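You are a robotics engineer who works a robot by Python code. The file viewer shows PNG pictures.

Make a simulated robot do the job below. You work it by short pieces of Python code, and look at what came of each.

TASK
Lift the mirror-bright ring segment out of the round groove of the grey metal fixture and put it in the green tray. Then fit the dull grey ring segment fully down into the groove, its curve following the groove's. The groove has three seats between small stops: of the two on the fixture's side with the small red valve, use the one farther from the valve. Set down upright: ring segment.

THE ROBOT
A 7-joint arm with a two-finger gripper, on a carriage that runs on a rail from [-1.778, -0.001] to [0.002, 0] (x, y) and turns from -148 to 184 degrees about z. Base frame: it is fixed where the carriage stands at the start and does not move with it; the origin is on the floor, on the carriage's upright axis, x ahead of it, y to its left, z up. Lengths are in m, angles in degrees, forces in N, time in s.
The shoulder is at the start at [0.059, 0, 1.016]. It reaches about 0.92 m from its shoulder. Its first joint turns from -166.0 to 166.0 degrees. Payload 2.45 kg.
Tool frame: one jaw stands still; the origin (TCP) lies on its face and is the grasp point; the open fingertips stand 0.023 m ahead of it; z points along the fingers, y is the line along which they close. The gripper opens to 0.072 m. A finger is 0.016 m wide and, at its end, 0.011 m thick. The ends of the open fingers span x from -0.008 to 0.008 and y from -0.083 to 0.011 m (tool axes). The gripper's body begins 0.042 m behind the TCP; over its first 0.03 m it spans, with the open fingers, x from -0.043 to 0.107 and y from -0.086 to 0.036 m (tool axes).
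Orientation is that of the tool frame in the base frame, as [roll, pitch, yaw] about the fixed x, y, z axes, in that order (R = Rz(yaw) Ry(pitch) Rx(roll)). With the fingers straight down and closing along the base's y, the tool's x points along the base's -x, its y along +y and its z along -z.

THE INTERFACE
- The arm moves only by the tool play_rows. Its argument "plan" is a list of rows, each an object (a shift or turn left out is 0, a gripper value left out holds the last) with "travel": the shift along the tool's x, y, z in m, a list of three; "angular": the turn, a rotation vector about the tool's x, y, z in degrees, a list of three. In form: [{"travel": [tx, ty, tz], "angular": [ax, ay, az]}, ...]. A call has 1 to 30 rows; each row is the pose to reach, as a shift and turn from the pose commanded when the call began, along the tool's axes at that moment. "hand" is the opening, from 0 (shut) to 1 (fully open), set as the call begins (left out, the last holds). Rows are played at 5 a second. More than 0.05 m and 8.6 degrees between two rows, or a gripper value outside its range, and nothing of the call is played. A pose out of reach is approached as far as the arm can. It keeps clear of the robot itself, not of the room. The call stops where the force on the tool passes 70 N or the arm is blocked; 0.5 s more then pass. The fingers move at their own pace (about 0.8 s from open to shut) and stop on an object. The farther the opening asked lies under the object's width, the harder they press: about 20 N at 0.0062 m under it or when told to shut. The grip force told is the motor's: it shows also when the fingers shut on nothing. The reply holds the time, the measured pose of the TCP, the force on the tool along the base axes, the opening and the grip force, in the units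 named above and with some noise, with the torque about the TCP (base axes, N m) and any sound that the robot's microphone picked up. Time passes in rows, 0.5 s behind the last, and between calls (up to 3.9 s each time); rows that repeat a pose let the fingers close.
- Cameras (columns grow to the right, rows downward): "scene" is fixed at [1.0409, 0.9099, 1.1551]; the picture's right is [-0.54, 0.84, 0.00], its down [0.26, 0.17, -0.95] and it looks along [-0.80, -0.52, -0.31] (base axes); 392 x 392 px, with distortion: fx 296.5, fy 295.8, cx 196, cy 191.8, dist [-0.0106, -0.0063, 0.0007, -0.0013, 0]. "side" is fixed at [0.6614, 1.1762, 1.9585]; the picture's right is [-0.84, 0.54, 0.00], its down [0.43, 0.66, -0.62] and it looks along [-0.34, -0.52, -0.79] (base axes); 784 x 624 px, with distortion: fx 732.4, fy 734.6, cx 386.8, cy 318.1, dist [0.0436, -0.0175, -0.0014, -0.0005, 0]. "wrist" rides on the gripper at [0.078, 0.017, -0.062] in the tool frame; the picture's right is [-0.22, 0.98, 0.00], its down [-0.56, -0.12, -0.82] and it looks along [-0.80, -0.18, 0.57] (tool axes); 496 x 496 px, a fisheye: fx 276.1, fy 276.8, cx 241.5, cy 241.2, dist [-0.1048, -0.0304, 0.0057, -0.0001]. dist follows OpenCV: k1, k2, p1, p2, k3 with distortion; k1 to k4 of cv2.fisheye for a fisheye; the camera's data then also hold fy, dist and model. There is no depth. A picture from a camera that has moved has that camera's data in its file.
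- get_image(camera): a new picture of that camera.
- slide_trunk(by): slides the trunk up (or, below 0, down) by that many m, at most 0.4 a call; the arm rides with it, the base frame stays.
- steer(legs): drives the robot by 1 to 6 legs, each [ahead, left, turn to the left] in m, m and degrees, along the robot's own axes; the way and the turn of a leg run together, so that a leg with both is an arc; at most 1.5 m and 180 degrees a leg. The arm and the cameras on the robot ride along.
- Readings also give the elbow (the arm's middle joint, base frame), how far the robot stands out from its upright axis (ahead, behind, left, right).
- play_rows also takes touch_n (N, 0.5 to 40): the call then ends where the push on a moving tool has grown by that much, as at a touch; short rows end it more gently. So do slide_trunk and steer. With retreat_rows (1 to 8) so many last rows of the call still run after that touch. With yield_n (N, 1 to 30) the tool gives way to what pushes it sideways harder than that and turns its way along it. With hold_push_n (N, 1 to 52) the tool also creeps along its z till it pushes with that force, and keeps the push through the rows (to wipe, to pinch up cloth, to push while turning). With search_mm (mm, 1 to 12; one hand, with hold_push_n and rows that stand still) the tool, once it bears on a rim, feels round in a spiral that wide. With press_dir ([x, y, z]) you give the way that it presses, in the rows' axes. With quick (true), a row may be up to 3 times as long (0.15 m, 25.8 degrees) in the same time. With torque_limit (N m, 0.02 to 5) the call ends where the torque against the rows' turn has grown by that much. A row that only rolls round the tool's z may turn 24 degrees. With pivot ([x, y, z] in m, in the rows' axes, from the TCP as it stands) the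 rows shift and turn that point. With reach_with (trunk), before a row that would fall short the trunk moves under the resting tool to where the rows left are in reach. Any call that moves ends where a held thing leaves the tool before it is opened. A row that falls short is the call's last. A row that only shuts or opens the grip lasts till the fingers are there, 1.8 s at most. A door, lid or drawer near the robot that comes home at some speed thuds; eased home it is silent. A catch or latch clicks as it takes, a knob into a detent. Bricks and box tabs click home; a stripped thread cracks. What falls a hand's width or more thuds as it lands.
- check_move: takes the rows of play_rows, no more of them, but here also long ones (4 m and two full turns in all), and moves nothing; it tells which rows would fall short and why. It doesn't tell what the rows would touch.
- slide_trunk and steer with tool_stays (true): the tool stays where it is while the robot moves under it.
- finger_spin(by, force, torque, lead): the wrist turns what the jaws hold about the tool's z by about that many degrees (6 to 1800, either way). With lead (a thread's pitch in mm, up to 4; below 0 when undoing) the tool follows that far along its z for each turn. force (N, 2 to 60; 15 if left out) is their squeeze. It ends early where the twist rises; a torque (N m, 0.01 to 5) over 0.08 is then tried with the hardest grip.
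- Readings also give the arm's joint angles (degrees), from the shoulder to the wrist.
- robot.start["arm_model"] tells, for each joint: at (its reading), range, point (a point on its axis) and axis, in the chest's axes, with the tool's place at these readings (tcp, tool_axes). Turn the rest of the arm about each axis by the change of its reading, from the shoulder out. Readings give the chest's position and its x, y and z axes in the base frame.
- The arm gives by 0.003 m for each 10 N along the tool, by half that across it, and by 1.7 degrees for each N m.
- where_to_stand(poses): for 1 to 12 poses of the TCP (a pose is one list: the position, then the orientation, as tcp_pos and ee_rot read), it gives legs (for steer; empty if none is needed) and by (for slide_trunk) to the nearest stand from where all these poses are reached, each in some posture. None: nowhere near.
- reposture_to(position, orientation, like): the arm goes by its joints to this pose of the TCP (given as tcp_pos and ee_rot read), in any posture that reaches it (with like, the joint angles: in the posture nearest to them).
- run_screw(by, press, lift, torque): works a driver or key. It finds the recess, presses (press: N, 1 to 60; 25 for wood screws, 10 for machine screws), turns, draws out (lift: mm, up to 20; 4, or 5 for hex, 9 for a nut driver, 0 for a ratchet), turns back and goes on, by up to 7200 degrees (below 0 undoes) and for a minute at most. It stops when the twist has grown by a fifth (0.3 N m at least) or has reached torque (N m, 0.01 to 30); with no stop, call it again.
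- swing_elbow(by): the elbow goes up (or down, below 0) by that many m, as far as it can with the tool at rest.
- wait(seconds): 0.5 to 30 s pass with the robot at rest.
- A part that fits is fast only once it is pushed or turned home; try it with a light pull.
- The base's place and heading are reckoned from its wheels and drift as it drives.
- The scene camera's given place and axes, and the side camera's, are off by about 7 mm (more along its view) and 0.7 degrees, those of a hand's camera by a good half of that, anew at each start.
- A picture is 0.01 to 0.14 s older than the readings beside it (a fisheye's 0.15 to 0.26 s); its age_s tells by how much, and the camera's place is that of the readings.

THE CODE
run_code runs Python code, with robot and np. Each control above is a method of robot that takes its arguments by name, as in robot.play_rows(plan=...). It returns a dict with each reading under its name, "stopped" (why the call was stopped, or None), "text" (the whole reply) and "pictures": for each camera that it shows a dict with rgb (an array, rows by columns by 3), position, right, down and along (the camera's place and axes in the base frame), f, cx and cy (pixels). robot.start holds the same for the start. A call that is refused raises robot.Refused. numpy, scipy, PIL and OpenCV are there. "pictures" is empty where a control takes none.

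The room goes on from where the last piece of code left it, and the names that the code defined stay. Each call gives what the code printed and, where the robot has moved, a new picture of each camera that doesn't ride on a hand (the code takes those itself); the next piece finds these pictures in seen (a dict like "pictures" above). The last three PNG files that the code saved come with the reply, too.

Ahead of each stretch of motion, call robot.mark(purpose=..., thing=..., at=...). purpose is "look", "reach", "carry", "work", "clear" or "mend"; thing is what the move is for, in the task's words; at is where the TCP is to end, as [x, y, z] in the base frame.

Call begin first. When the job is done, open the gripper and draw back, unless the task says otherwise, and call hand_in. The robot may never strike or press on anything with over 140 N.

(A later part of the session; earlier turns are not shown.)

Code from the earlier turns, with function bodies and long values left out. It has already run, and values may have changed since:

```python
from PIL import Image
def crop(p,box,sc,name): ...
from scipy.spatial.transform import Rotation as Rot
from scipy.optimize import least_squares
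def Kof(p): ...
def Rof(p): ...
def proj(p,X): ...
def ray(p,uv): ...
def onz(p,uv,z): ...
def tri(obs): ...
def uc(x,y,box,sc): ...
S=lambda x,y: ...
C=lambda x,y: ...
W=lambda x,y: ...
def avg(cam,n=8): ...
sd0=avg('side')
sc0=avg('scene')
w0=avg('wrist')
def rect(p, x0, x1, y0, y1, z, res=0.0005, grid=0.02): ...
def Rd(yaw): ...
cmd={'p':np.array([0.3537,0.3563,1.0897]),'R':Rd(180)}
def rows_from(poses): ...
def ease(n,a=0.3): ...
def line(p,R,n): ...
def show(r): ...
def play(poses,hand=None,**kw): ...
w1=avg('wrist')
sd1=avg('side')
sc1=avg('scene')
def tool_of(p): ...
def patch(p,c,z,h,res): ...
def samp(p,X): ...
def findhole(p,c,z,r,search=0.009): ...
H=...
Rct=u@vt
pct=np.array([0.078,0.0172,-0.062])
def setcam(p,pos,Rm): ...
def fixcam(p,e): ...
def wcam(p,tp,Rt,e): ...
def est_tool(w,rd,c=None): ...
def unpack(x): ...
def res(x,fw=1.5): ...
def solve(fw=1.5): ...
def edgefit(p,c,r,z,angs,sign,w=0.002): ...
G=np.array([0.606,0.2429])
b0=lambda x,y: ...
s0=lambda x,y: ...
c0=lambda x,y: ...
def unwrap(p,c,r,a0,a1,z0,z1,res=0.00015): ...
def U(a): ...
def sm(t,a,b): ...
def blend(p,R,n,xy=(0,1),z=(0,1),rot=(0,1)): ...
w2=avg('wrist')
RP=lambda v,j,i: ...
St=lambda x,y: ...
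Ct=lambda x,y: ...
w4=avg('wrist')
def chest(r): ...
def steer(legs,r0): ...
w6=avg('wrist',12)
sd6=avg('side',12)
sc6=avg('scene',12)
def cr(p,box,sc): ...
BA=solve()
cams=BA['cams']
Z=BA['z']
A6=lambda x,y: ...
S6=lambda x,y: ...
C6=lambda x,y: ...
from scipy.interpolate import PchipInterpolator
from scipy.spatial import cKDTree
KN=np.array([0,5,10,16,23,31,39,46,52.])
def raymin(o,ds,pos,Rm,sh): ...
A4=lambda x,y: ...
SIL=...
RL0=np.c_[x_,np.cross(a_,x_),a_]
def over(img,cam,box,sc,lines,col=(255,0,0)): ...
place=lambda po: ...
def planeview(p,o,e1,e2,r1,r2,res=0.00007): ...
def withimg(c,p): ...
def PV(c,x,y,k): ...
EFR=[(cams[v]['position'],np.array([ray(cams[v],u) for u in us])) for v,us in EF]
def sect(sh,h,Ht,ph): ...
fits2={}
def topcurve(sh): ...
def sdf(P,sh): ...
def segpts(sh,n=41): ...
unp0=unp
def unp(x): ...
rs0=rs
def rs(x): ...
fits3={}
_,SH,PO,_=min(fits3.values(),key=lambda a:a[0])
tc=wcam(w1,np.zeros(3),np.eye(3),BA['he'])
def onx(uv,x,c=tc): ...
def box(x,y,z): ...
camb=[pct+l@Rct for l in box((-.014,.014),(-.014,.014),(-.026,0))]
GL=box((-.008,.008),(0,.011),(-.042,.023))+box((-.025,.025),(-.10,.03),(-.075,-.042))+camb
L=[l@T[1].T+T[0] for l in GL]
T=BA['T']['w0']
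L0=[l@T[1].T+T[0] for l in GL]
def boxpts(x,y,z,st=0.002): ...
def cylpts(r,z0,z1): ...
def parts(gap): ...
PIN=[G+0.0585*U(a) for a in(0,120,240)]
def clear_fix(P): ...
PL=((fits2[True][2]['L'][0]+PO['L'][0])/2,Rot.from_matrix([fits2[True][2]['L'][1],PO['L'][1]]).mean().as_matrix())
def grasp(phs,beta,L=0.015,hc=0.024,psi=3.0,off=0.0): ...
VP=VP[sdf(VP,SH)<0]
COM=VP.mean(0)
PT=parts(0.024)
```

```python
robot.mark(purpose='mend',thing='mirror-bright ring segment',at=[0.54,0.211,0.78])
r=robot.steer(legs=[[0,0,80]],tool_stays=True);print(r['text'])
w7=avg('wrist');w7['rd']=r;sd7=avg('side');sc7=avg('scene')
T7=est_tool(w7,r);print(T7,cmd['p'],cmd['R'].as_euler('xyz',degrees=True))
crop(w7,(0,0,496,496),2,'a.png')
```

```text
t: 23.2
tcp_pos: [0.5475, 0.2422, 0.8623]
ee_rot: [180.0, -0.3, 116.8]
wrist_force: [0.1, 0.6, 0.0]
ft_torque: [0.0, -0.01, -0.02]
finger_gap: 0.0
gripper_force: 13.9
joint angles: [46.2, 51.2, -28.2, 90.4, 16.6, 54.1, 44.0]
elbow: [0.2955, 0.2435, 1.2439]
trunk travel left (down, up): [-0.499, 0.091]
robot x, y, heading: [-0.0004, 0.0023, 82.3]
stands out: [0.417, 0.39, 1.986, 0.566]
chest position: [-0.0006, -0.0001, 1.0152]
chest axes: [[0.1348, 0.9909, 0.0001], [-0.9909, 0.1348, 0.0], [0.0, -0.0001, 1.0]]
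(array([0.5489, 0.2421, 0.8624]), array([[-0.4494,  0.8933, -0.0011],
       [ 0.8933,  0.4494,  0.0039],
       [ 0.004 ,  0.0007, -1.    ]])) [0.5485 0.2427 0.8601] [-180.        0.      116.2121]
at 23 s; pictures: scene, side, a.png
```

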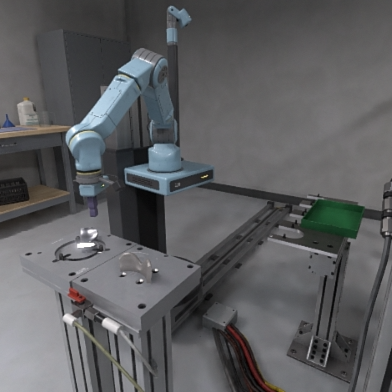

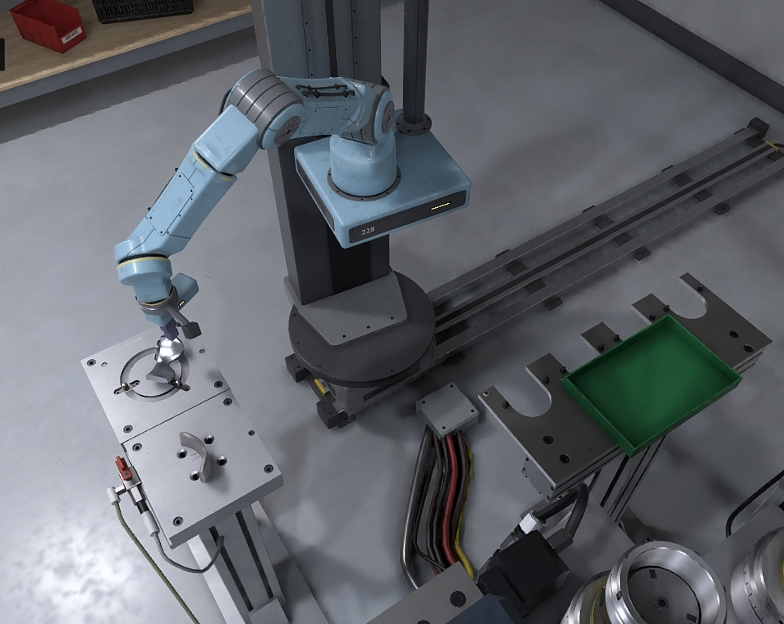

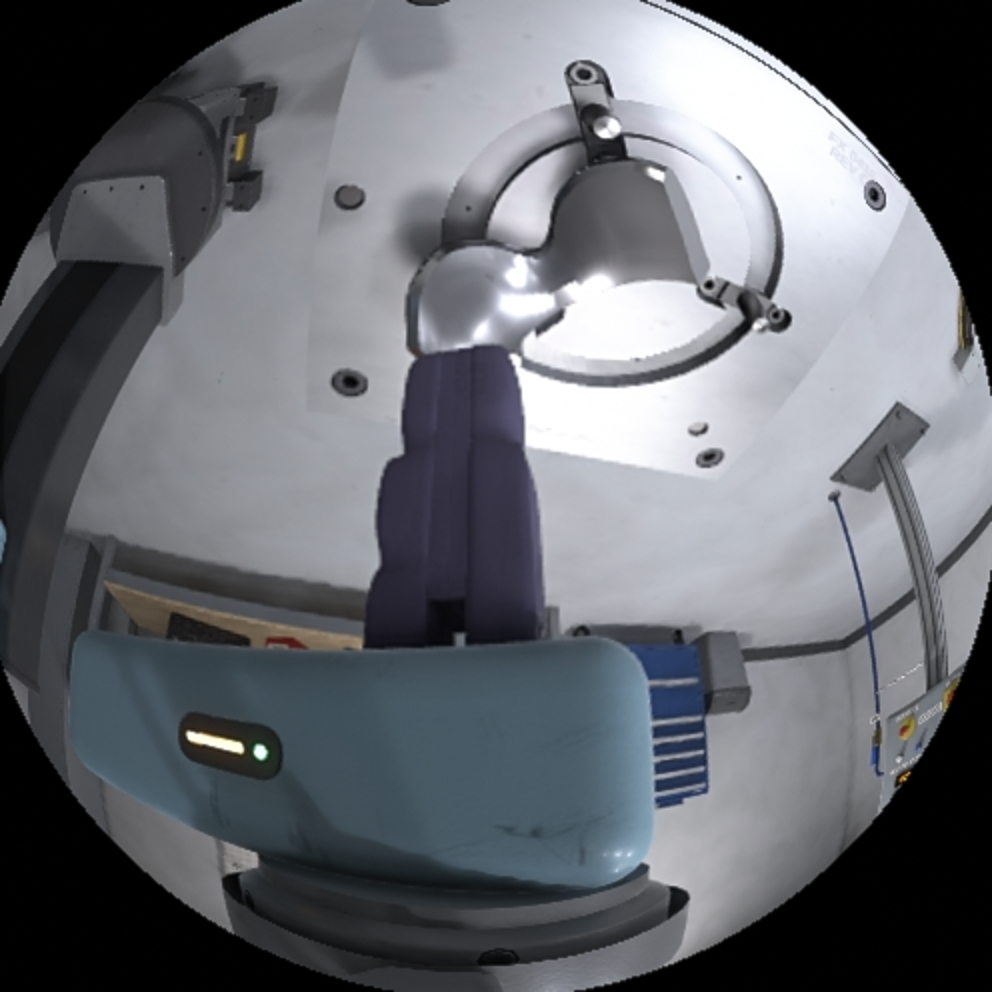

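```python
def locate(w,T,ks,extra=[],sp=0.001,sr=0.15,search=0.005):
    c=wcam(w,*T,BA['he']);O=list(extra)
    for k in ks:
        q,rr=findhole(c,BA['P'][k],Z,H[k][2],search=search);O.append(([*BA['P'][k],Z],proj(c,[*q,Z])[0]));print(k,q-BA['P'][k],round(rr,4))
    mk=lambda x:(T[0]+x[:3],Rot.from_rotvec(x[3:]).as_matrix()@T[1])
    f=least_squares(lambda x:np.r_[np.concatenate([(proj(wcam(w,*mk(x),BA['he']),X)[0]-uv)/0.25 for X,uv in O]),x[:3]/sp,x[3:]/np.radians(sr)],np.zeros(6),x_scale=0.001)
    print('shift',f.x[:3],np.degrees(f.x[3:]),np.round(f.fun,1));return mk(f.x)
T7v=locate(w7,T7,['Ah','Anl','Afl','Afm']);print(T7v[0])
cmd['p']=(T7[0]+T7v[0])/2;cmd['R']=Rot.from_matrix(T7[1])
def clear_fix(P):
    q=np.c_[np.maximum(0.496-P[:,0],P[:,0]-0.718),np.maximum(0.13-P[:,1],P[:,1]-0.572),P[:,2]-Z]
    d=np.linalg.norm(np.maximum(q,0),axis=1)+np.minimum(q.max(1),0)
    r=np.hypot(*(P[:,:2]-G).T);m=np.minimum(r-0.0503,0.0661-r);g=m>0
    d[g]=np.minimum(np.hypot(m[g],np.maximum(P[g,2]-Z,0)),P[g,2]-0.7513)
    for c in PIN:
        q=np.c_[np.hypot(*(P[:,:2]-c).T)-0.0047,P[:,2]-0.772];d=np.minimum(d,np.linalg.norm(np.maximum(q,0),axis=1)+np.minimum(q.max(1),0))
    return d.min()
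for phs in(36,38,40,42):
  for beta in(36,40):
    gp,gR=grasp(phs,beta);p=PL[0]+PL[1]@gp;R=PL[1]@gR
    print(phs,beta,{k:float(round(1000*clear_fix(v@R.T+p),1)) for k,v in PT.items()})
gp,gR=grasp(40,38);pG=PL[0]+PL[1]@gp;RG=Rot.from_matrix(PL[1]@gR)
pre=pG+RG.apply([0,0.002,-0.042]);print(pG,pre,RG.as_euler('xyz',degrees=True),(cmd['R'].inv()*RG).magnitude()*57.3)
ps=blend(pre,RG,16,xy=(0,.8),z=(0.15,1),rot=(0,.95))
def chk(ps,gap,segs):
    PT=parts(gap)
    for p,R in ps:
        W_={k:R.apply(v)+p for k,v in PT.items()}
        print(p,{k:int(1000*clear_fix(v)) for k,v in W_.items()},[{k:int(1000*sdf((v[::3]-s[0])@s[1],SH).min()) for k,v in W_.items()} for s in segs])
chk(ps[::2]+[ps[-1],(pG,RG)],0.026,[PL])
def upright(com,ang,z=Z):
    R=Rot.from_euler('z',ang,degrees=True).as_matrix();return np.r_[np.array(com)-(R@COM)[:2],z],R
PU=upright([0.595,0.338],105);pU=PU[0]+PU[1]@gp;RU=Rot.from_matrix(PU[1]@gR);print(pU,RU.as_matrix())
chk([(pU,RU)],0.026,[PO['D']])
print(robot.check_move(plan=rows_from(ps+[(pG,RG),(pG+[0,0,0.03],RG),(pU+[0,0,0.02],RU),(pU,RU)]))['text'])
```

```text
Ah [ 0.0004 -0.0014] 0.0053
Anl [ 0.0005 -0.0018] 0.0083
Afl [ 0.0014 -0.0018] 0.0084
Afm [ 0.0015 -0.0006] 0.0085
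shift [-0.0005  0.0009 -0.0009] [-0.0077  0.0311 -0.0248] [ 0.1 -0.3 -0.2  0.   0.3  0.  -0.4  0.2 -0.5  0.9 -0.9 -0.1  0.2 -0.2]
[0.5485 0.243  0.8615]
36 36 {'fix': 0.4, 'mov': 22.3, 'body': 3.0, 'cam': 57.1}
36 40 {'fix': 0.4, 'mov': 22.0, 'body': 6.6, 'cam': 56.2}
38 36 {'fix': 0.8, 'mov': 22.9, 'body': 5.2, 'cam': 62.0}
38 40 {'fix': 0.6, 'mov': 22.5, 'body': 8.8, 'cam': 61.1}
40 36 {'fix': 0.9, 'mov': 23.4, 'body': 7.4, 'cam': 66.8}
40 40 {'fix': 0.6, 'mov': 23.1, 'body': 11.1, 'cam': 66.0}
42 36 {'fix': 1.0, 'mov': 24.1, 'body': 9.6, 'cam': 71.6}
42 40 {'fix': 0.7, 'mov': 23.7, 'body': 13.4, 'cam': 70.8}
[0.5395 0.2113 0.7798] [0.5017 0.2177 0.797 ] [-122.2958  -34.0579  -81.9505] 179.4797680040053
[0.5479 0.2422 0.8619] {'fix': 78, 'mov': 79, 'body': 133, 'cam': 148} [{'fix': 72, 'mov': 50, 'body': 148, 'cam': 185}]
[0.5422 0.2391 0.8616] {'fix': 79, 'mov': 75, 'body': 128, 'cam': 156} [{'fix': 66, 'mov': 55, 'body': 141, 'cam': 212}]
[0.5328 0.2342 0.8557] {'fix': 72, 'mov': 68, 'body': 116, 'cam': 165} [{'fix': 55, 'mov': 59, 'body': 119, 'cam': 246}]
[0.5219 0.2284 0.8447] {'fix': 63, 'mov': 61, 'body': 93, 'cam': 168} [{'fix': 38, 'mov': 59, 'body': 91, 'cam': 230}]
[0.5116 0.223  0.8309] {'fix': 49, 'mov': 57, 'body': 71, 'cam': 150} [{'fix': 25, 'mov': 54, 'body': 73, 'cam': 181}]
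[0.5042 0.219  0.8169] {'fix': 35, 'mov': 52, 'body': 65, 'cam': 128} [{'fix': 17, 'mov': 43, 'body': 72, 'cam': 149}]
[0.5017 0.2177 0.8051] {'fix': 24, 'mov': 47, 'body': 57, 'cam': 104} [{'fix': 14, 'mov': 31, 'body': 72, 'cam': 125}]
[0.5017 0.2177 0.798 ] {'fix': 16, 'mov': 42, 'body': 50, 'cam': 95} [{'fix': 12, 'mov': 23, 'body': 70, 'cam': 111}]
[0.5017 0.2177 0.797 ] {'fix': 15, 'mov': 41, 'body': 50, 'cam': 94} [{'fix': 12, 'mov': 22, 'body': 69, 'cam': 110}]
[0.5395 0.2113 0.7798] {'fix': 0, 'mov': 24, 'body': 9, 'cam': 66} [{'fix': 0, 'mov': 13, 'body': 32, 'cam': 82}]
[0.5509 0.3221 0.789 ] [[-0.4256 -0.818   0.3869]
 [-0.664   0.5728  0.4807]
 [-0.6148 -0.0523 -0.7869]]
[0.5509 0.3221 0.789 ] {'fix': 6, 'mov': 6, 'body': 48, 'cam': 15} [{'fix': 92, 'mov': 93, 'body': 117, 'cam': 211}]
every row is in reach
at 23 s; pictures: scene, side
```

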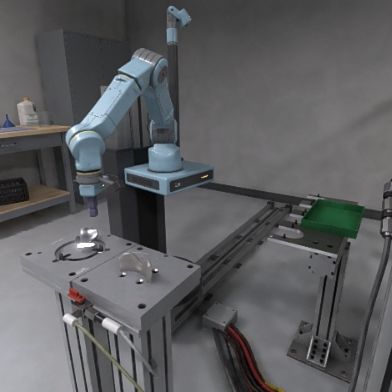

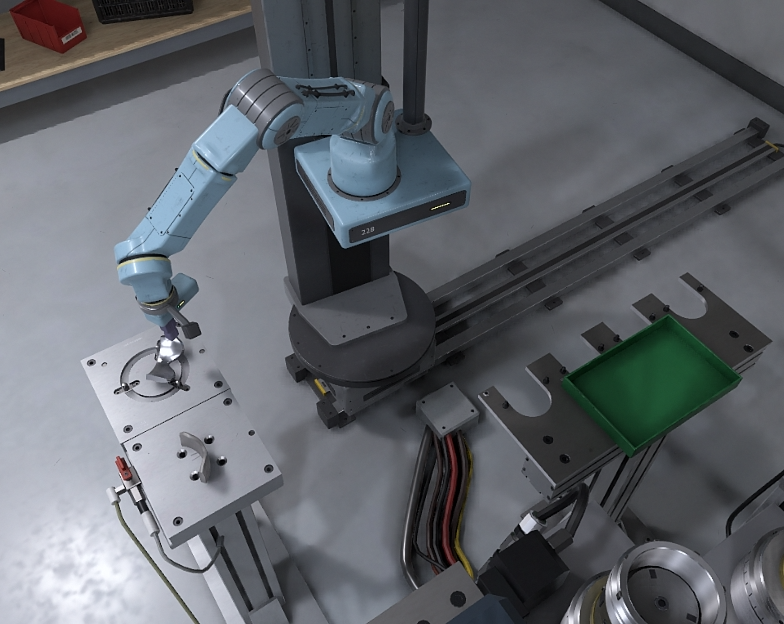

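```python
AM=robot.start['arm_model'];q0=np.array(AM['at']);AX=np.array(AM['axis']);AX/=np.linalg.norm(AX,axis=1)[:,None];PA=np.array(AM['point']);QR=np.array(AM['range'])
def fk(q,rd):
    R=np.array(rd['chest axes']).T;t=np.array(rd['chest position']);J=[];pts=[]
    for i in range(7):
        J.append(R@AX[i]);pts.append(R@PA[i]+t);Ri=Rot.from_rotvec(AX[i]*np.radians(q[i]-q0[i])).as_matrix();t=t+R@(PA[i]-Ri@PA[i]);R=R@Ri
    p=R@AM['tcp']+t;return p,R@np.array(AM['tool_axes']).T,np.array([np.r_[np.cross(a,p-o),a] for a,o in zip(J,pts)]).T,pts
def simq(ps,rd,q=None,every=3):
    q=np.array(rd['joint angles'] if q is None else q,float);p0,R0,_,_=fk(q,rd);R0=Rot.from_matrix(R0)
    for k,(p,R) in enumerate(ps):
        rv=(R0.inv()*R).as_rotvec()
        for s in list(np.linspace(0,1,12)[1:])+[1,1]:
            pt=p0+(p-p0)*s;Rt=R0*Rot.from_rotvec(rv*s);pc,Rc,J,pts=fk(q,rd);e=np.r_[pt-pc,(Rt*Rot.from_matrix(Rc).inv()).as_rotvec()]
            q+=np.degrees(J.T@np.linalg.solve(J@J.T+1e-6*np.eye(6),e))
        p0,R0=p,R
        if k%every==every-1 or k==len(ps)-1: print(k,np.round(q),pts[3])
    return q
def swingtwist(R0,R1,sgn):
    z0,z1=R0.apply([0,0,1]),R1.apply([0,0,1]);ax=np.cross(z0,z1);sw=ax/np.linalg.norm(ax)*np.arccos(z0@z1)
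    tw=((Rot.from_rotvec(sw)*R0).inv()*R1).as_rotvec()[2]
    if sgn and np.sign(tw)!=sgn: tw+=sgn*2*np.pi
    print('swing',np.degrees(np.linalg.norm(sw)),'twist',np.degrees(tw))
    return lambda a,b:Rot.from_rotvec(sw*a)*R0*Rot.from_rotvec([0,0,tw*b])
def interp(A,B,n):
    rv=(A[1].inv()*B[1]).as_rotvec();return [(A[0]+(B[0]-A[0])*s,A[1]*Rot.from_rotvec(rv*s)) for s in ease(n)]
paths={}
for sgn in(1,-1):
    F=swingtwist(cmd['R'],RG,sgn);e=ease(27,0.2)
    ps=[(cmd['p']+(pre-cmd['p'])*np.array([sm(s,0,.8),sm(s,0,.8),sm(s,.1,1)]),F(s,s)) for s in e];paths[sgn]=ps
    q=simq(ps,r)
    print('grasp');q=simq([(pG,RG),(pG+[0,0,.03],RG)],r,q)
    print('upright');q=simq(interp((pG+[0,0,.03],RG),(pU+[0,0,.02],RU),12),r,q)
    print('regrasp');q=simq(interp((pU+[0,0,.05],RU),(np.array([.595,.345,.83]),Rd(105+90)),6),r,q)
    print(robot.check_move(plan=rows_from(ps[1::2]+[ps[-1],(pG,RG),(pG+[0,0,0.03],RG),(pU+[0,0,0.02],RU),(pU,RU)]))['text'])
```

```text
swing 63.83560155172493 twist 179.37152709171238
2 [ 43.  51. -32.  93.  21.  50.  52.] [0.2813 0.2553 1.2451]
5 [ 37.  51. -38.  99.  33.  40.  70.] [0.2596 0.2802 1.2473]
8 [ 32.  51. -41. 106.  50.  27.  85.] [0.2416 0.2992 1.2474]
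11 [ 36.  48. -31. 113.  80.   6.  88.] [0.2465 0.2767 1.2639]
14 [ 60.  45.   3. 119.  65. -31. 136.] [0.2972 0.1799 1.2755]
17 [ 64.  49.  11. 123.  61. -50. 173.] [0.3186 0.1671 1.2557]
20 [ 66.  53.  14. 125.  62. -68. 206.] [0.3372 0.1669 1.2295]
23 [ 66.  57.  15. 125.  64. -83. 236.] [0.3511 0.1706 1.2044]
26 [ 66.  59.  16. 125.  66. -89. 248.] [0.3558 0.1728 1.1943]
grasp
1 [ 69.  57.  16. 121.  62. -82. 241.] [0.3566 0.154  1.2032]
upright
2 [ 73.  55.  22. 118.  62. -68. 241.] [0.3547 0.1309 1.2166]
5 [ 81.  55.  33. 113.  64. -46. 242.] [0.3589 0.0865 1.2201]
8 [ 90.  60.  42. 108.  64. -28. 247.] [0.3727 0.0376 1.1951]
11 [ 95.  65.  49. 105.  63. -21. 251.] [0.3836 0.0057 1.1633]
regrasp
2 [ 83.  60.  43.  91. 128. -38. 225.] [0.3729 0.0778 1.1951]
5 [ 75.  67.  40.  67. 156. -71. 235.] [0.3864 0.1331 1.1463]
every row is in reach
swing 63.83560155172493 twist -180.62847290828762
2 [ 46.  50. -26.  93.  16.  48.  38.] [0.2863 0.2399 1.2515]
5 [ 47.  47. -22.  99.  13.  33.  26.] [0.2766 0.232  1.2682]
8 [ 46.  45. -20. 106.   8.  17.  16.] [0.2681 0.2313 1.2774]
11 [ 42.  46. -24. 113.   1.   1.  10.] [0.2568 0.2534 1.2729]
14 [ 32.  51. -34. 119.  -2. -14.   4.] [0.2371 0.3037 1.2471]
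17 [ 21.  60. -46. 123.  -1. -27.  -3.] [0.2082 0.366  1.1938]
20 [ 12.  73. -55. 125.   3. -36. -11.] [0.1708 0.4192 1.1155]
23 [  5.  86. -63. 125.   5. -40. -19.] [0.13   0.448  1.0285]
26 [  2.  91. -66. 125.   6. -40. -23.] [0.1119 0.4526 0.9894]
grasp
1 [  7.  90. -68. 121.   3. -39. -24.] [0.147  0.4423 1.0035]
upright
2 [ 13.  76. -60. 118.  -7. -34. -19.] [0.1793 0.4203 1.0955]
5 [ 30.  57. -38. 113. -23. -25.  -8.] [0.2453 0.3276 1.2094]
8 [ 56.  50.  -6. 108. -39. -18.   8.] [0.311  0.2058 1.2447]
11 [ 70.  53.  11. 105. -47. -17.  19.] [0.3429 0.1403 1.2324]
regrasp
2 [ 76.  55.  29.  91. -51.  29.  16.] [0.3556 0.1171 1.2195]
5 [ 69.  63.  26.  67. -46.  65.  10.] [0.3715 0.164  1.1661]
every row is in reach
at 23 s; pictures: scene, side
```

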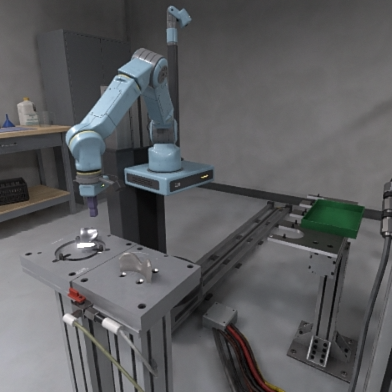

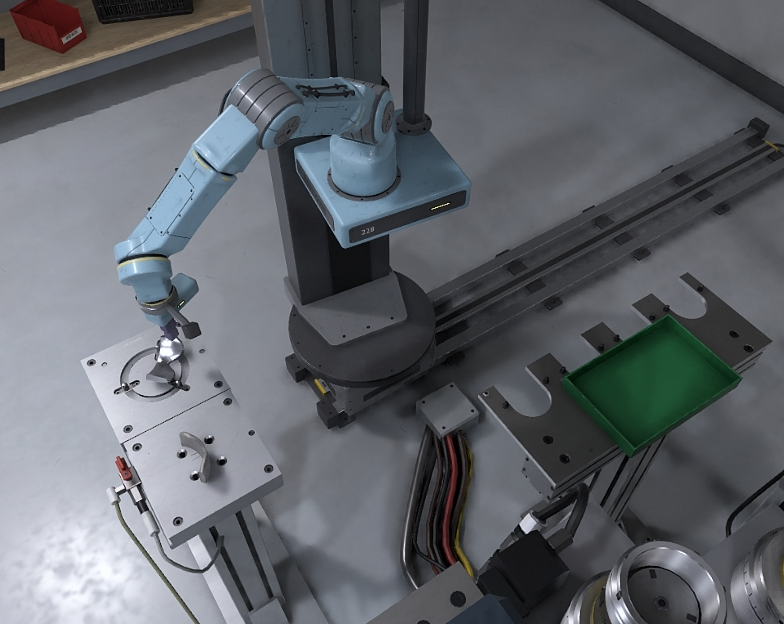

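```python
def rows_from(poses):
    out=[];last=np.zeros(3)
    for p,R in poses:
        rv=(cmd['R'].inv()*R).as_rotvec(degrees=True);n=np.linalg.norm(rv)
        if n>90:
            alt=rv*(n-360)/n
            if np.linalg.norm(alt-last)<np.linalg.norm(rv-last): rv=alt
        last=rv
        out.append({'travel':[float(v) for v in cmd['R'].inv().apply(np.array(p)-cmd['p'])],'angular':[float(v) for v in rv]})
    return out
def minclear(ps,gap,segs):
    PT=parts(gap);A=np.vstack([v[::2] for v in PT.values()]);a=[];b=[]
    for p,R in ps:
        P=R.apply(A)+p;a.append(clear_fix(P));b.append(min([sdf((P-s[0])@s[1],SH).min() for s in segs]+[1]))
    return min(a),min(b)
F=swingtwist(cmd['R'],RG,-1)
ps=[(cmd['p']+(pre-cmd['p'])*np.array([sm(s,0,.8),sm(s,0,.8),sm(s,.15,1)]),F(s,s)) for s in ease(29,0.2)]
mc=minclear(ps,0.026,[PL,PO['D']]);ck=robot.check_move(plan=rows_from(ps))['text'];print(mc,ck)
assert min(mc)>0.01 and 'every row' in ck
robot.mark(purpose='mend',thing='mirror-bright ring segment',at=list(pG))
r=play(ps,hand=0.026/0.072)
w8=avg('wrist');w8['rd']=r;T8=est_tool(w8,r,cmd['p']);print(T8,cmd['p'])
c8=wcam(w8,*T8,BA['he'])
circ=lambda c,rr,z:np.c_[c+rr*np.array([U(a) for a in range(0,361,4)]),np.full(91,z)]
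Image.fromarray(over(w8,c8,(0,0,496,496),2,place(PL)+[circ(G,.0503,Z),circ(G,.0661,Z)])).save('a.png')
```

```text
swing 63.83560155172493 twist -180.62847290828762
(np.float64(0.01618677195877849), np.float64(0.01177105772708291)) every row is in reach
t: 29.2
tcp_pos: [0.5012, 0.2177, 0.7989]
ee_rot: [-122.3, -34.2, -82.1]
wrist_force: [0.6, 0.9, 0.3]
ft_torque: [0.01, -0.01, 0.02]
finger_gap: 0.0258
gripper_force: 0.0
joint angles: [2.1, 91.2, -65.8, 125.4, 6.6, -40.0, -23.6]
elbow: [0.1109, 0.4539, 0.9917]
joints allow a turn about the tool's z of: [280.0, -200.0]
trunk travel left (down, up): [-0.499, 0.091]
robot x, y, heading: [-0.0004, 0.0023, 82.3]
stands out: [0.536, 0.39, 1.986, 0.504]
chest position: [-0.0007, 0.0, 1.0152]
chest axes: [[0.1348, 0.9909, -0.0001], [-0.9909, 0.1348, -0.0001], [-0.0001, 0.0001, 1.0]]
(array([0.5018, 0.2179, 0.7979]), array([[ 0.1133, -0.4645,  0.8783],
       [-0.8196, -0.5433, -0.1817],
       [ 0.5616, -0.6993, -0.4422]])) [0.5017 0.2177 0.797 ]
at 29 s; pictures: scene, side, a.png
```

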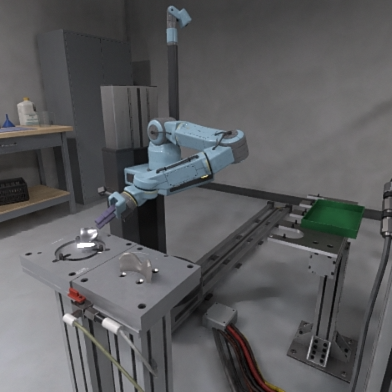

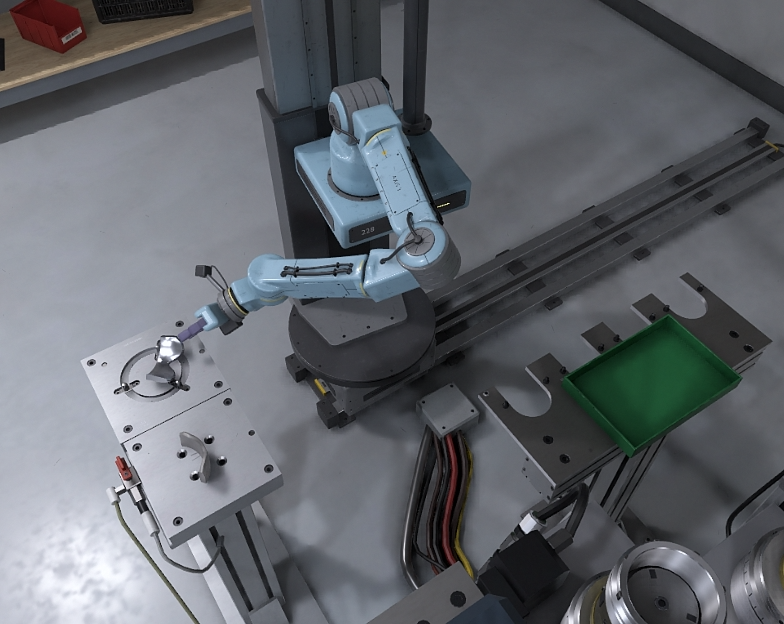

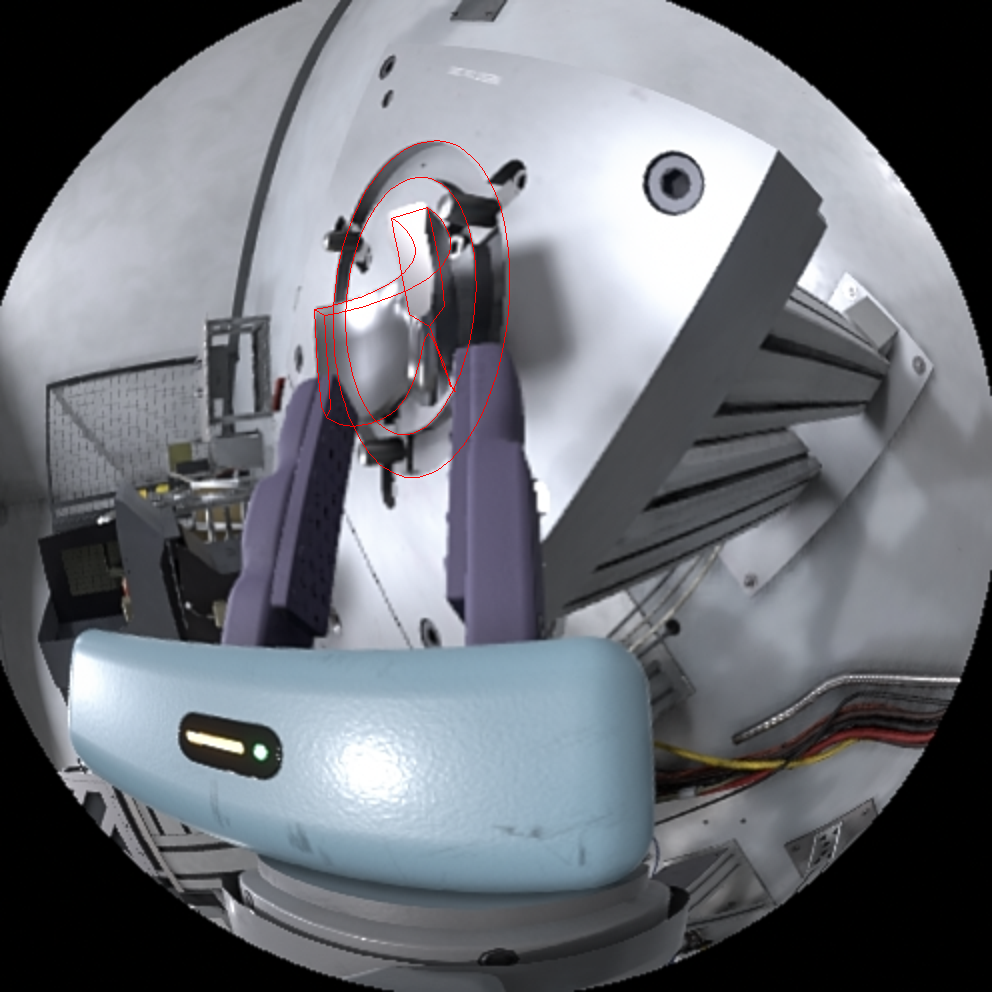

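```python
T8v=locate(w8,T8,['Anl','Afl'],search=0.004);c8=wcam(w8,*T8v,BA['he']);print(T8v[0],cmd['p'])
bx=(145,60,275,250)
Image.fromarray(np.hstack([cr(w8,bx,6),over(w8,c8,bx,6,place(PL)+[circ(G,.0503,Z),circ(G,.0661,Z)])])).save('a.png')
```

```text
Anl [0.002  0.0005] 0.0084
Afl [0.0052 0.0011] 0.0082
shift [-0.0008 -0.0005 -0.0012] [ 0.0244  0.0799 -0.1463] [-0.   0.2  0.3 -0.4 -0.8 -0.5 -1.2  0.2  0.5 -1. ]
[0.501  0.2175 0.7967] [0.5017 0.2177 0.797 ]
at 29 s; pictures: a.png
```

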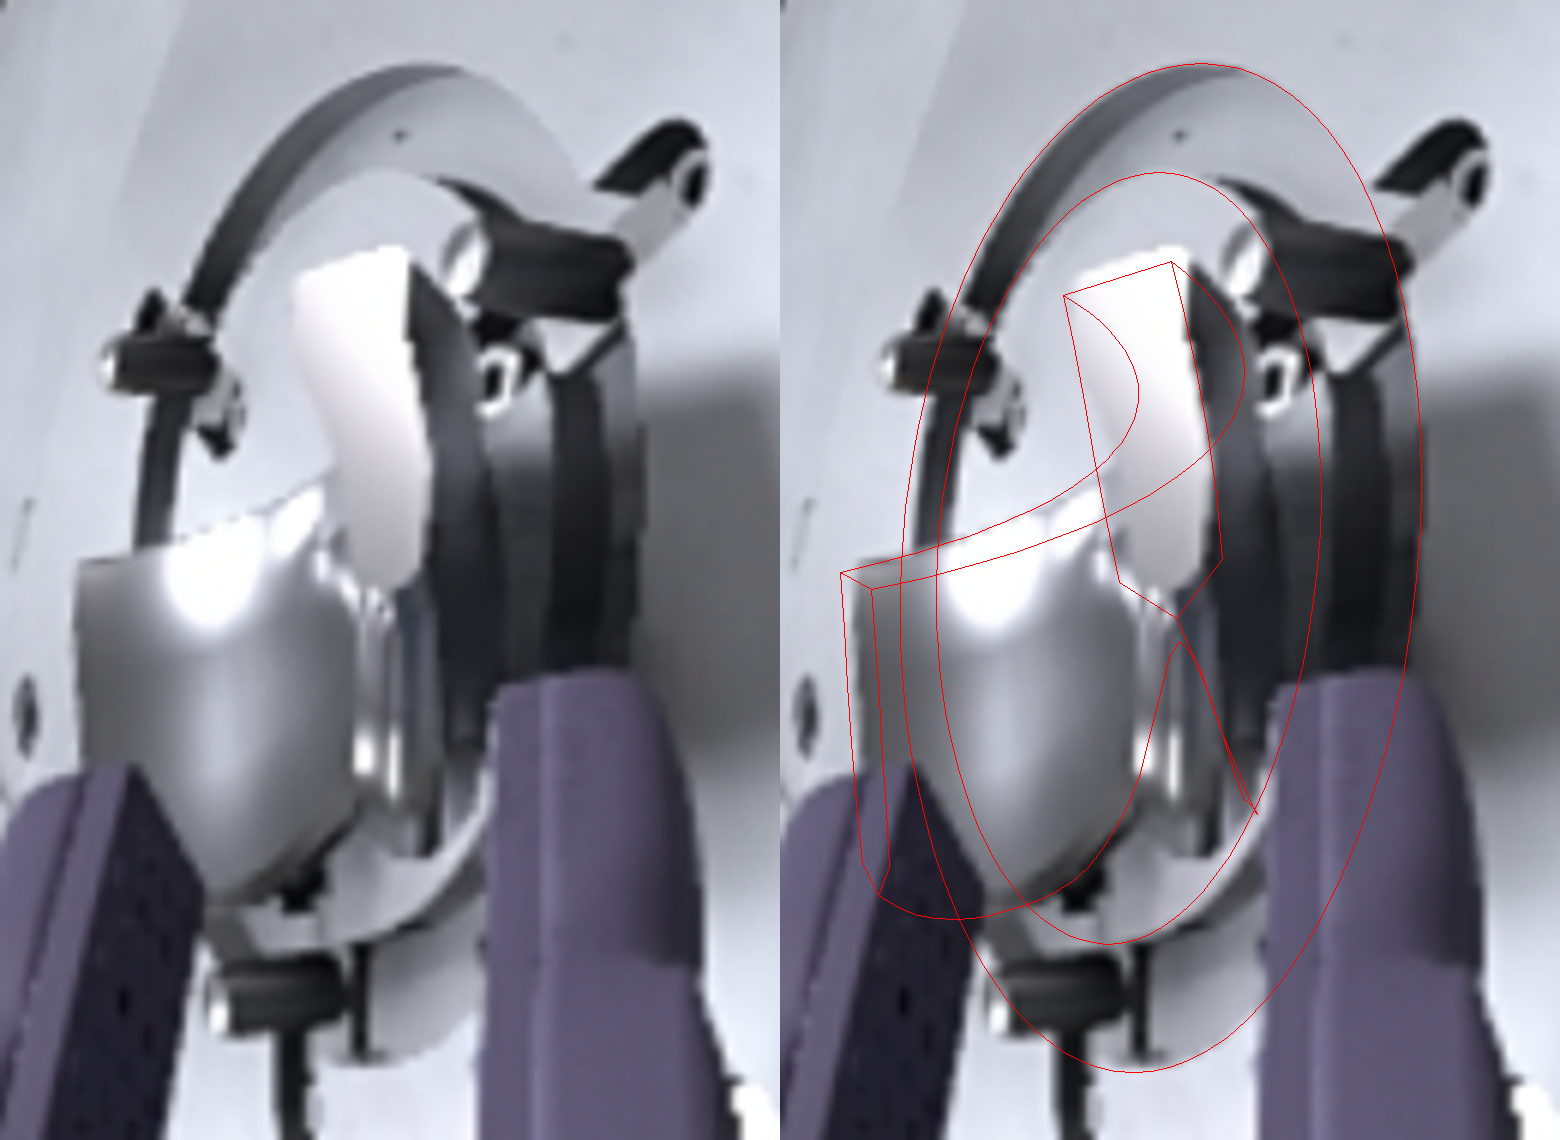

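```python
A8=lambda x,y:uc(x,y,(145,60),6);cams['w8']=c8
A2=lambda x,y:uc(x,y,(160,20),3)
SIL['L']=SIL['L'][:3]+[('w8',[A8(*u) for u in[(78,565),(74,640),(80,740),(150,545),(250,508),(325,470),(225,907),(290,868),(345,815),(385,850),(415,858),(440,835),(445,760),(435,283),(470,340),(300,282),(405,248)]])]
SIL['G']=[('w2',[A2(*u) for u in[(380,54),(300,90),(240,140),(180,210),(130,290),(93,365),(80,450),(77,520),(90,610),(120,680),(170,725),(490,150),(494,180),(450,208),(390,240),(320,275),(250,320),(200,350),(195,400),(202,450)]])]
RAYS={k:[(cams[v]['position'],np.array([ray(cams[v],u) for u in us])) for v,us in L] for k,L in SIL.items()}
EF2=[A8(*u) for u in[(297,285),(305,350),(325,420),(338,490),(345,555),(385,592),(422,560),(432,470),(420,400),(407,320),(408,255),(350,262)]]
EFR3=[(*EFR[0],-1,.0003),(*EFR[1],-1,.0005),(c8['position'],np.array([ray(c8,u) for u in EF2]),1,.0003)]
def sect(sh,h,Ht,ph):
    u=np.clip(h/np.maximum(Ht,0.01),0,1.1);w=np.minimum(u,1);p=np.clip(ph/0.9,-1.1,1.1);k=sh['k'];s=np.asarray(Ht)/0.045
    return sh['R']+s*(u*(k[0]+k[1]*p+k[2]*p*p+k[3]*p**3)+4*u*(1-u)*(k[4]+k[5]*p+k[6]*p*p)+10*u*(1-u)*(u-.5)*k[7]), sh['t']+k[8]*w**3
def unp(x):
    sh={'R':x[0],'t':x[1],'A':x[2]*1000,'H':x[3:12],'k':x[42:51],'H2':x[33:41],'n0':x[41]*1000}
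    po={'L':(x[12:15],Rot.from_rotvec(x[15:18]*20).as_matrix()@RL0),'U':(x[18:21],(Rot.from_rotvec(x[21:24]*20)*Rot.from_euler('z',180,degrees=True)).as_matrix()),
        'D':(np.r_[x[24:26],Z],Rot.from_euler('z',np.pi+x[26]*20).as_matrix()),'G':(np.r_[x[27:29],0.7513],Rot.from_euler('z',np.pi+x[29]*20).as_matrix())}
    return sh,po
WT={'w0':.0006,'sd':.0006,'sc':.001}
def rs(x):
    sh,po=unp(x);r=[]
    for k in RAYS:
        for (v,_),(o,ds) in zip(SIL[k],RAYS[k]): r+=list(raymin(o,ds,*po[k],sh)/WT.get(v,.0003))
    p,R=po['L'];a=np.radians(sh['A']);s2=dict(sh);s2['A']=80
    for o,ds,e,sg in EFR3:
        n=R@[-e*np.sin(a),np.cos(a),0];P=(o+ds*(((p-o)@n)/(ds@n))[:,None]-p)@R;r+=list(sdf(P,s2)/sg)
    r+=list(x[21:23]*20/0.04)+[(x[20]-(0.7513+0.071))/0.003]+list(np.diff(x[3:12],2)/0.004)+list(x[30:33]/1e-3)+list((x[42:51]-np.r_[np.zeros(8),-.001])/[.005,.005,.004,.004,.002,.002,.002,.001,.001])+[(x[1]-0.0052)/0.0003]
    return np.r_[r,np.diff(np.r_[x[3],x[33:41]],2)/0.004,x[41]/0.003]
xs=np.r_[fits3[True][3],[.002,-.002,0,0,.001,0,0,0,-.001]];xs[27:33]=[.606,.242,0,0,0,0]
f=least_squares(rs,xs,x_scale=0.001,loss='soft_l1',max_nfev=35,jac=lambda x:(np.array([rs(x+e*3e-5) for e in np.eye(len(x))])-rs(x)).T/3e-5)
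XF=f.x;SH,PO=unp(f.x);print(f.cost,SH,PO,np.round(f.fun,1))
for ph in(-50,-36,-24,-12,0,12,24,36,44,50):
    cs,ch=topcurve(SH);Ht=np.interp(np.radians(ph)*SH['R'],cs,ch);hh=np.linspace(0,Ht,6);print(ph,round(Ht,4),sect(SH,hh,Ht,np.radians(ph))[0])
Image.fromarray(over(w8,c8,bx,6,place(PO['L']))).save('a.png')
Image.fromarray(over(w6,cams['w6'],(185,20,410,205),4,place(PO['L']))).save('b.png')
Image.fromarray(np.hstack([over(w2,cams['w2'],(160,20,360,290),3,place(PO['G'])),over(w4,cams['w4'],(160,20,360,290),3,place(PO['U']))])).save('c.png')
```

```text
163.88268269547513 {'R': np.float64(0.058021128035563606), 't': np.float64(0.0049736454741357815), 'A': np.float64(52.714407235259735), 'H': array([0.0221, 0.0275, 0.0346, 0.0394, 0.044 , 0.0462, 0.0469, 0.0461, 0.0431]), 'k': array([ 0.0009, -0.0031, -0.0001,  0.0014,  0.0027,  0.0013, -0.0002,  0.0031, -0.0014]), 'H2': array([0.0251, 0.0336, 0.0394, 0.0444, 0.0466, 0.0453, 0.041 , 0.0332]), 'n0': np.float64(-1.7479088675780199)} {'L': (array([0.5968, 0.2257, 0.8202]), array([[-0.101 , -0.6684, -0.7369],
       [-0.0418, -0.7372,  0.6744],
       [-0.994 ,  0.0989,  0.0465]])), 'U': (array([0.6061, 0.2387, 0.8211]), array([[-0.9979, -0.06  , -0.0227],
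       [ 0.0604, -0.998 , -0.0182],
       [-0.0216, -0.0195,  0.9996]])), 'D': (array([0.6587, 0.4623, 0.7587]), array([[-1.    ,  0.0005,  0.    ],
       [-0.0005, -1.    ,  0.    ],
       [ 0.    ,  0.    ,  1.    ]])), 'G': (array([0.6062, 0.2423, 0.7513]), array([[-0.9997, -0.0232,  0.    ],
       [ 0.0232, -0.9997,  0.    ],
       [ 0.    ,  0.    ,  1.    ]]))} [ -0.8  -0.1  -0.1   1.7  -0.1  -0.5   1.2   1.6   0.3  -0.3   0.2   2.1   4.6   0.4   0.2  -0.2  -0.4  -0.2  -0.3   0.6  -0.1   0.5   0.6   3.5
   0.1   0.2   1.1  -0.8   0.2  -0.1   1.9  -0.3   0.1   1.    0.4  -1.4  -2.2   0.9   0.9   1.    0.3  -1.   -0.5   0.8  -0.4   1.    0.8  -2.4
   0.3  -2.9  -1.4   0.7   1.   -0.4  -0.6  -4.5  -0.6   9.2   7.    0.3 -11.7  -0.4  -0.6   0.1   0.9   1.7   1.2   0.9  -1.7  -2.9  -3.4  -4.8
   2.5   1.3   0.7  -0.4  -1.6   0.4   0.8   0.1  -1.1  -2.7  -0.6   0.8   0.5   0.4  -1.8   0.2  -1.2   0.3  -0.9  -0.6   0.   -0.2   0.3  -0.3
   0.    1.5   0.1  -1.1   0.6   3.4   0.2  -4.   -7.2  -0.7  -0.   -0.6  -0.8   0.2   0.2  -0.9  -0.4  -2.9   0.2  -3.   -2.5   0.8   1.4   0.8
  -0.5  -0.8  -0.2   1.    1.9   1.6   0.5  -0.7   1.2  -0.7  -3.4  -4.   -4.7   3.7   2.2   1.7   0.3  -1.9  -5.6  -4.8  -0.5   0.6   1.1   0.1
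  -1.   -2.5   1.5  -0.6   1.8  -0.4  -0.3   2.4   1.7  -2.1  -0.5   0.   -0.2   0.8   2.7   1.   -0.4   0.9   0.6   2.4   3.4   0.1   2.2  -0.
   0.1   1.9   2.5   1.    2.2   0.2   0.1  -0.5  -0.5  -2.2  -1.5   1.8  -2.2  -3.3  -1.3   2.    1.5   0.5  -0.6  -0.4   0.4  -0.6  -0.   -0.6
  -0.4  -0.4  -0.6  -0.   -0.   -0.    0.2  -0.6  -0.    0.4   1.3   0.6  -0.1   3.1  -0.4  -0.8   1.4  -0.7  -0.2  -0.7  -0.9  -0.8  -0.9  -0.6]
-50 0.0444 [0.058  0.0578 0.0594 0.0614 0.0622 0.0605]
-36 0.0467 [0.058  0.0581 0.06   0.062  0.0627 0.0606]
-24 0.044 [0.058  0.0583 0.06   0.0619 0.0624 0.0601]
-12 0.0352 [0.058  0.0583 0.0597 0.0611 0.0613 0.0592]
0 0.0226 [0.058  0.0582 0.0591 0.0599 0.06   0.0585]
12 0.0371 [0.058  0.0584 0.0598 0.0611 0.0609 0.0582]
24 0.0452 [0.058  0.0585 0.0602 0.0616 0.0612 0.0576]
36 0.0459 [0.058  0.0586 0.0603 0.0617 0.0611 0.0572]
44 0.0424 [0.058  0.0586 0.0603 0.0615 0.0609 0.0571]
50 0.0361 [0.058  0.0586 0.06   0.0611 0.0605 0.0573]
at 29 s; pictures: a.png, b.png, c.png
```

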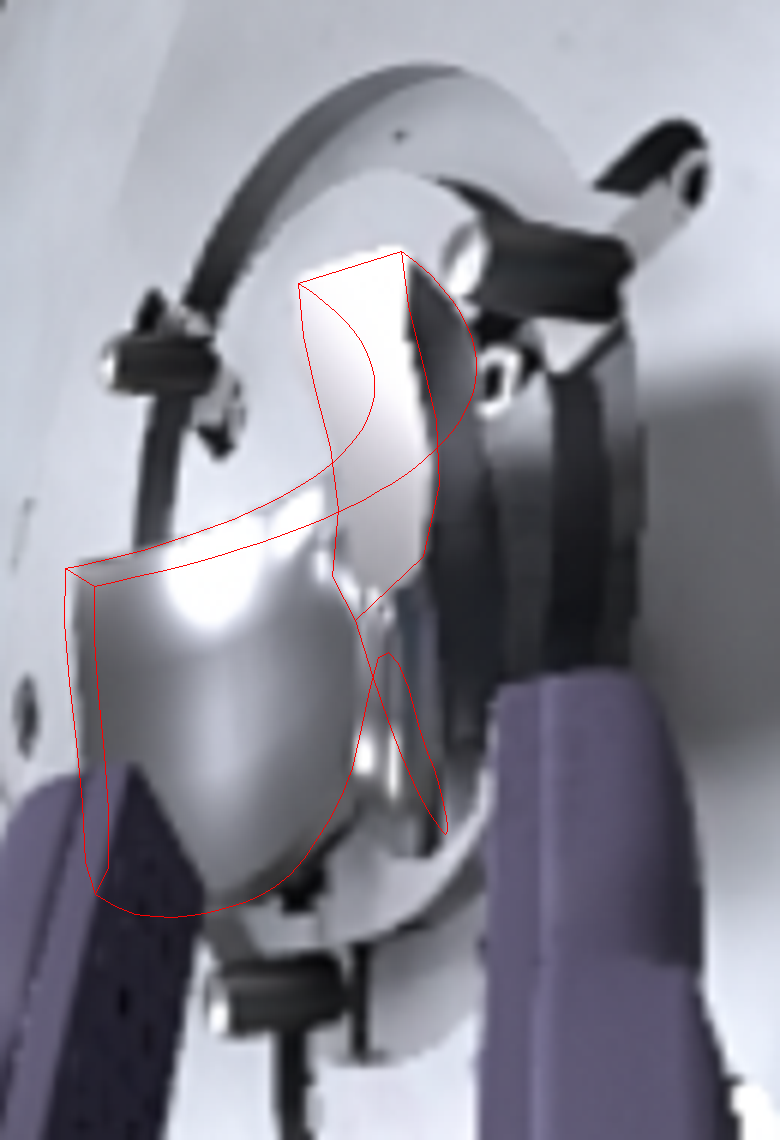

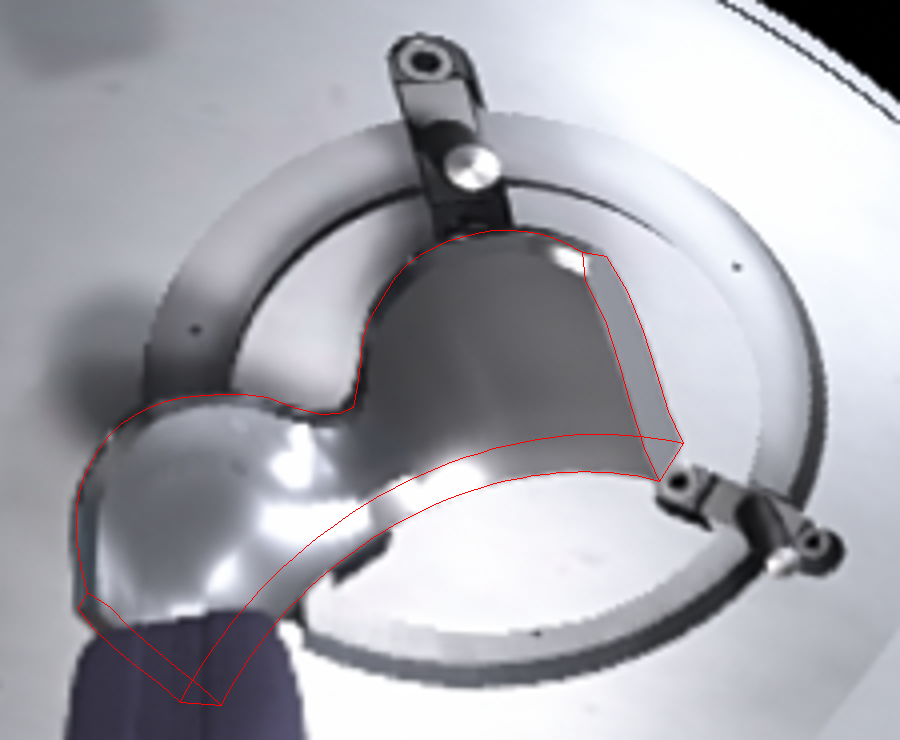

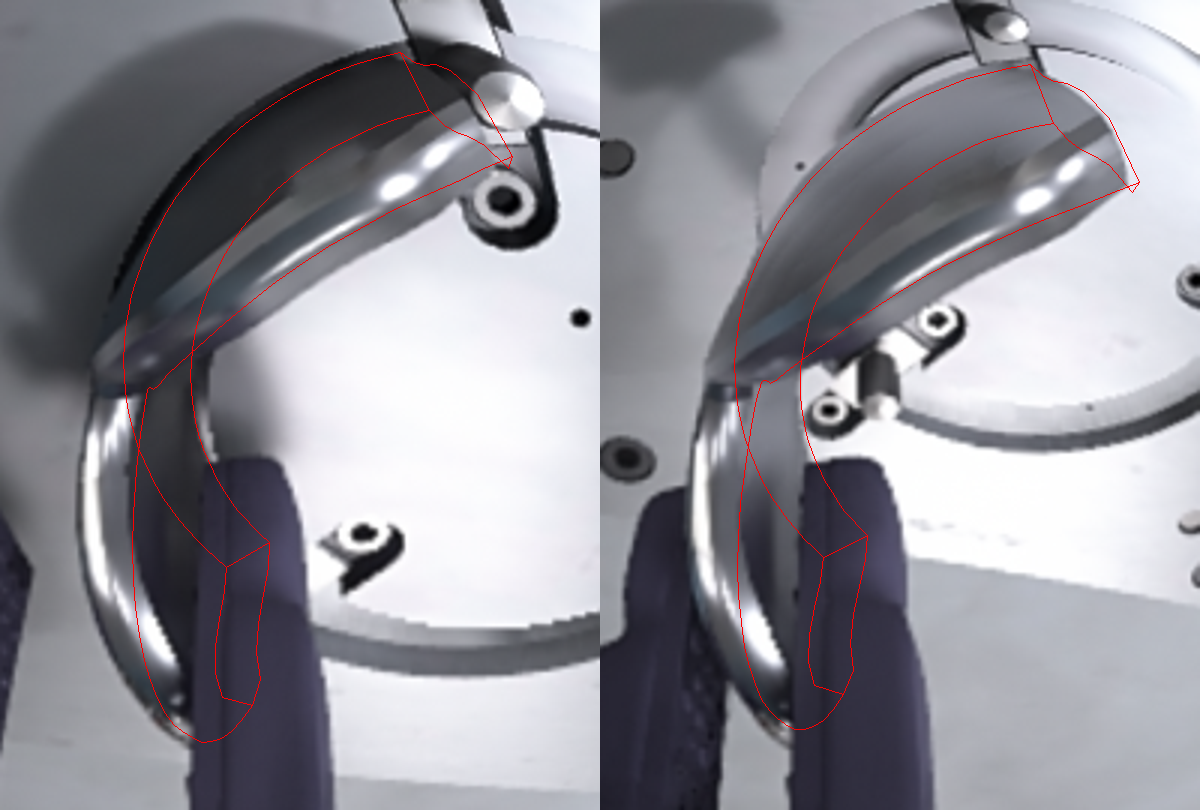

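```python
PL=PO['L']
gp,gR=grasp(40,38,psi=1.0,off=-0.0005);pG=PL[0]+PL[1]@gp;RG=Rot.from_matrix(PL[1]@gR)
print(pG,gp,np.hypot(*gp[:2]));chk([(pG+RG.apply([0,0.0015,-0.02]),RG),(pG+RG.apply([0,0.001,-0.008]),RG),(pG,RG)],0.026,[PL])
corr=np.array([0.0005,0.0002,0.0003])
d0=RG.inv().apply(cmd['p']-pG-corr);print(d0);rv=(cmd['R'].inv()*RG).as_rotvec()
ps=[(pG+corr+RG.apply([d0[0]*(1-sm(s,0,.4)),d0[1]*(1-sm(s,.45,1)),d0[2]*(1-s)]),cmd['R']*Rot.from_rotvec(rv*sm(s,0,.4))) for s in ease(10,0.2)]
r=play(ps,touch_n=4)
w9=avg('wrist');w9['rd']=r;T9=est_tool(w9,r,cmd['p']);T9v=locate(w9,T9,['Anl','Afl'],search=0.004);c9=wcam(w9,*T9v,BA['he'])
Image.fromarray(over(w9,c9,(0,0,496,496),2,place(PL))).save('a.png')
```

```text
[0.5389 0.2102 0.7793] [0.0471 0.046  0.0303] 0.06586184587533728
[0.5209 0.2133 0.7876] {'fix': 6, 'mov': 32, 'body': 29, 'cam': 78} [{'fix': 0, 'mov': 9, 'body': 51, 'cam': 96}]
[0.5315 0.2113 0.7824] {'fix': 0, 'mov': 26, 'body': 17, 'cam': 70} [{'fix': 0, 'mov': 10, 'body': 40, 'cam': 89}]
[0.5389 0.2102 0.7793] {'fix': 0, 'mov': 23, 'body': 10, 'cam': 65} [{'fix': 0, 'mov': 11, 'body': 33, 'cam': 81}]
[-0.0006  0.0028 -0.0421]
t: 32.0
tcp_pos: [0.5388, 0.2113, 0.7818]
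ee_rot: [-123.6, -32.8, -82.8]
wrist_force: [0.0, 0.2, 0.0]
ft_torque: [0.03, 0.02, 0.0]
finger_gap: 0.0258
gripper_force: 0.1
joint angles: [8.0, 91.5, -65.1, 118.5, 4.3, -37.1, -23.9]
elbow: [0.1524, 0.4414, 0.9905]
joints allow a turn about the tool's z of: [340.0, -200.0]
trunk travel left (down, up): [-0.499, 0.091]
robot x, y, heading: [-0.0003, 0.0023, 82.3]
stands out: [0.53, 0.39, 1.986, 0.544]
chest position: [-0.0006, -0.0001, 1.0152]
chest axes: [[0.1348, 0.9909, 0.0], [-0.9909, 0.1348, 0.0], [0.0, 0.0, 1.0]]
stopped in row 10: the force on the tool changed by as much as was asked; the commanded pose now lies on the row's line, as far along as the tool got
Anl [0.0008 0.0011] 0.0085
Afl [0.0035 0.0011] 0.0082
shift [-0.0003 -0.001  -0.0009] [ 0.0131  0.0537 -0.0142] [ 0.  -0.1  0.2  0.  -0.3 -1.  -0.9  0.1  0.4 -0.1]
at 32 s; pictures: scene, side, a.png
```

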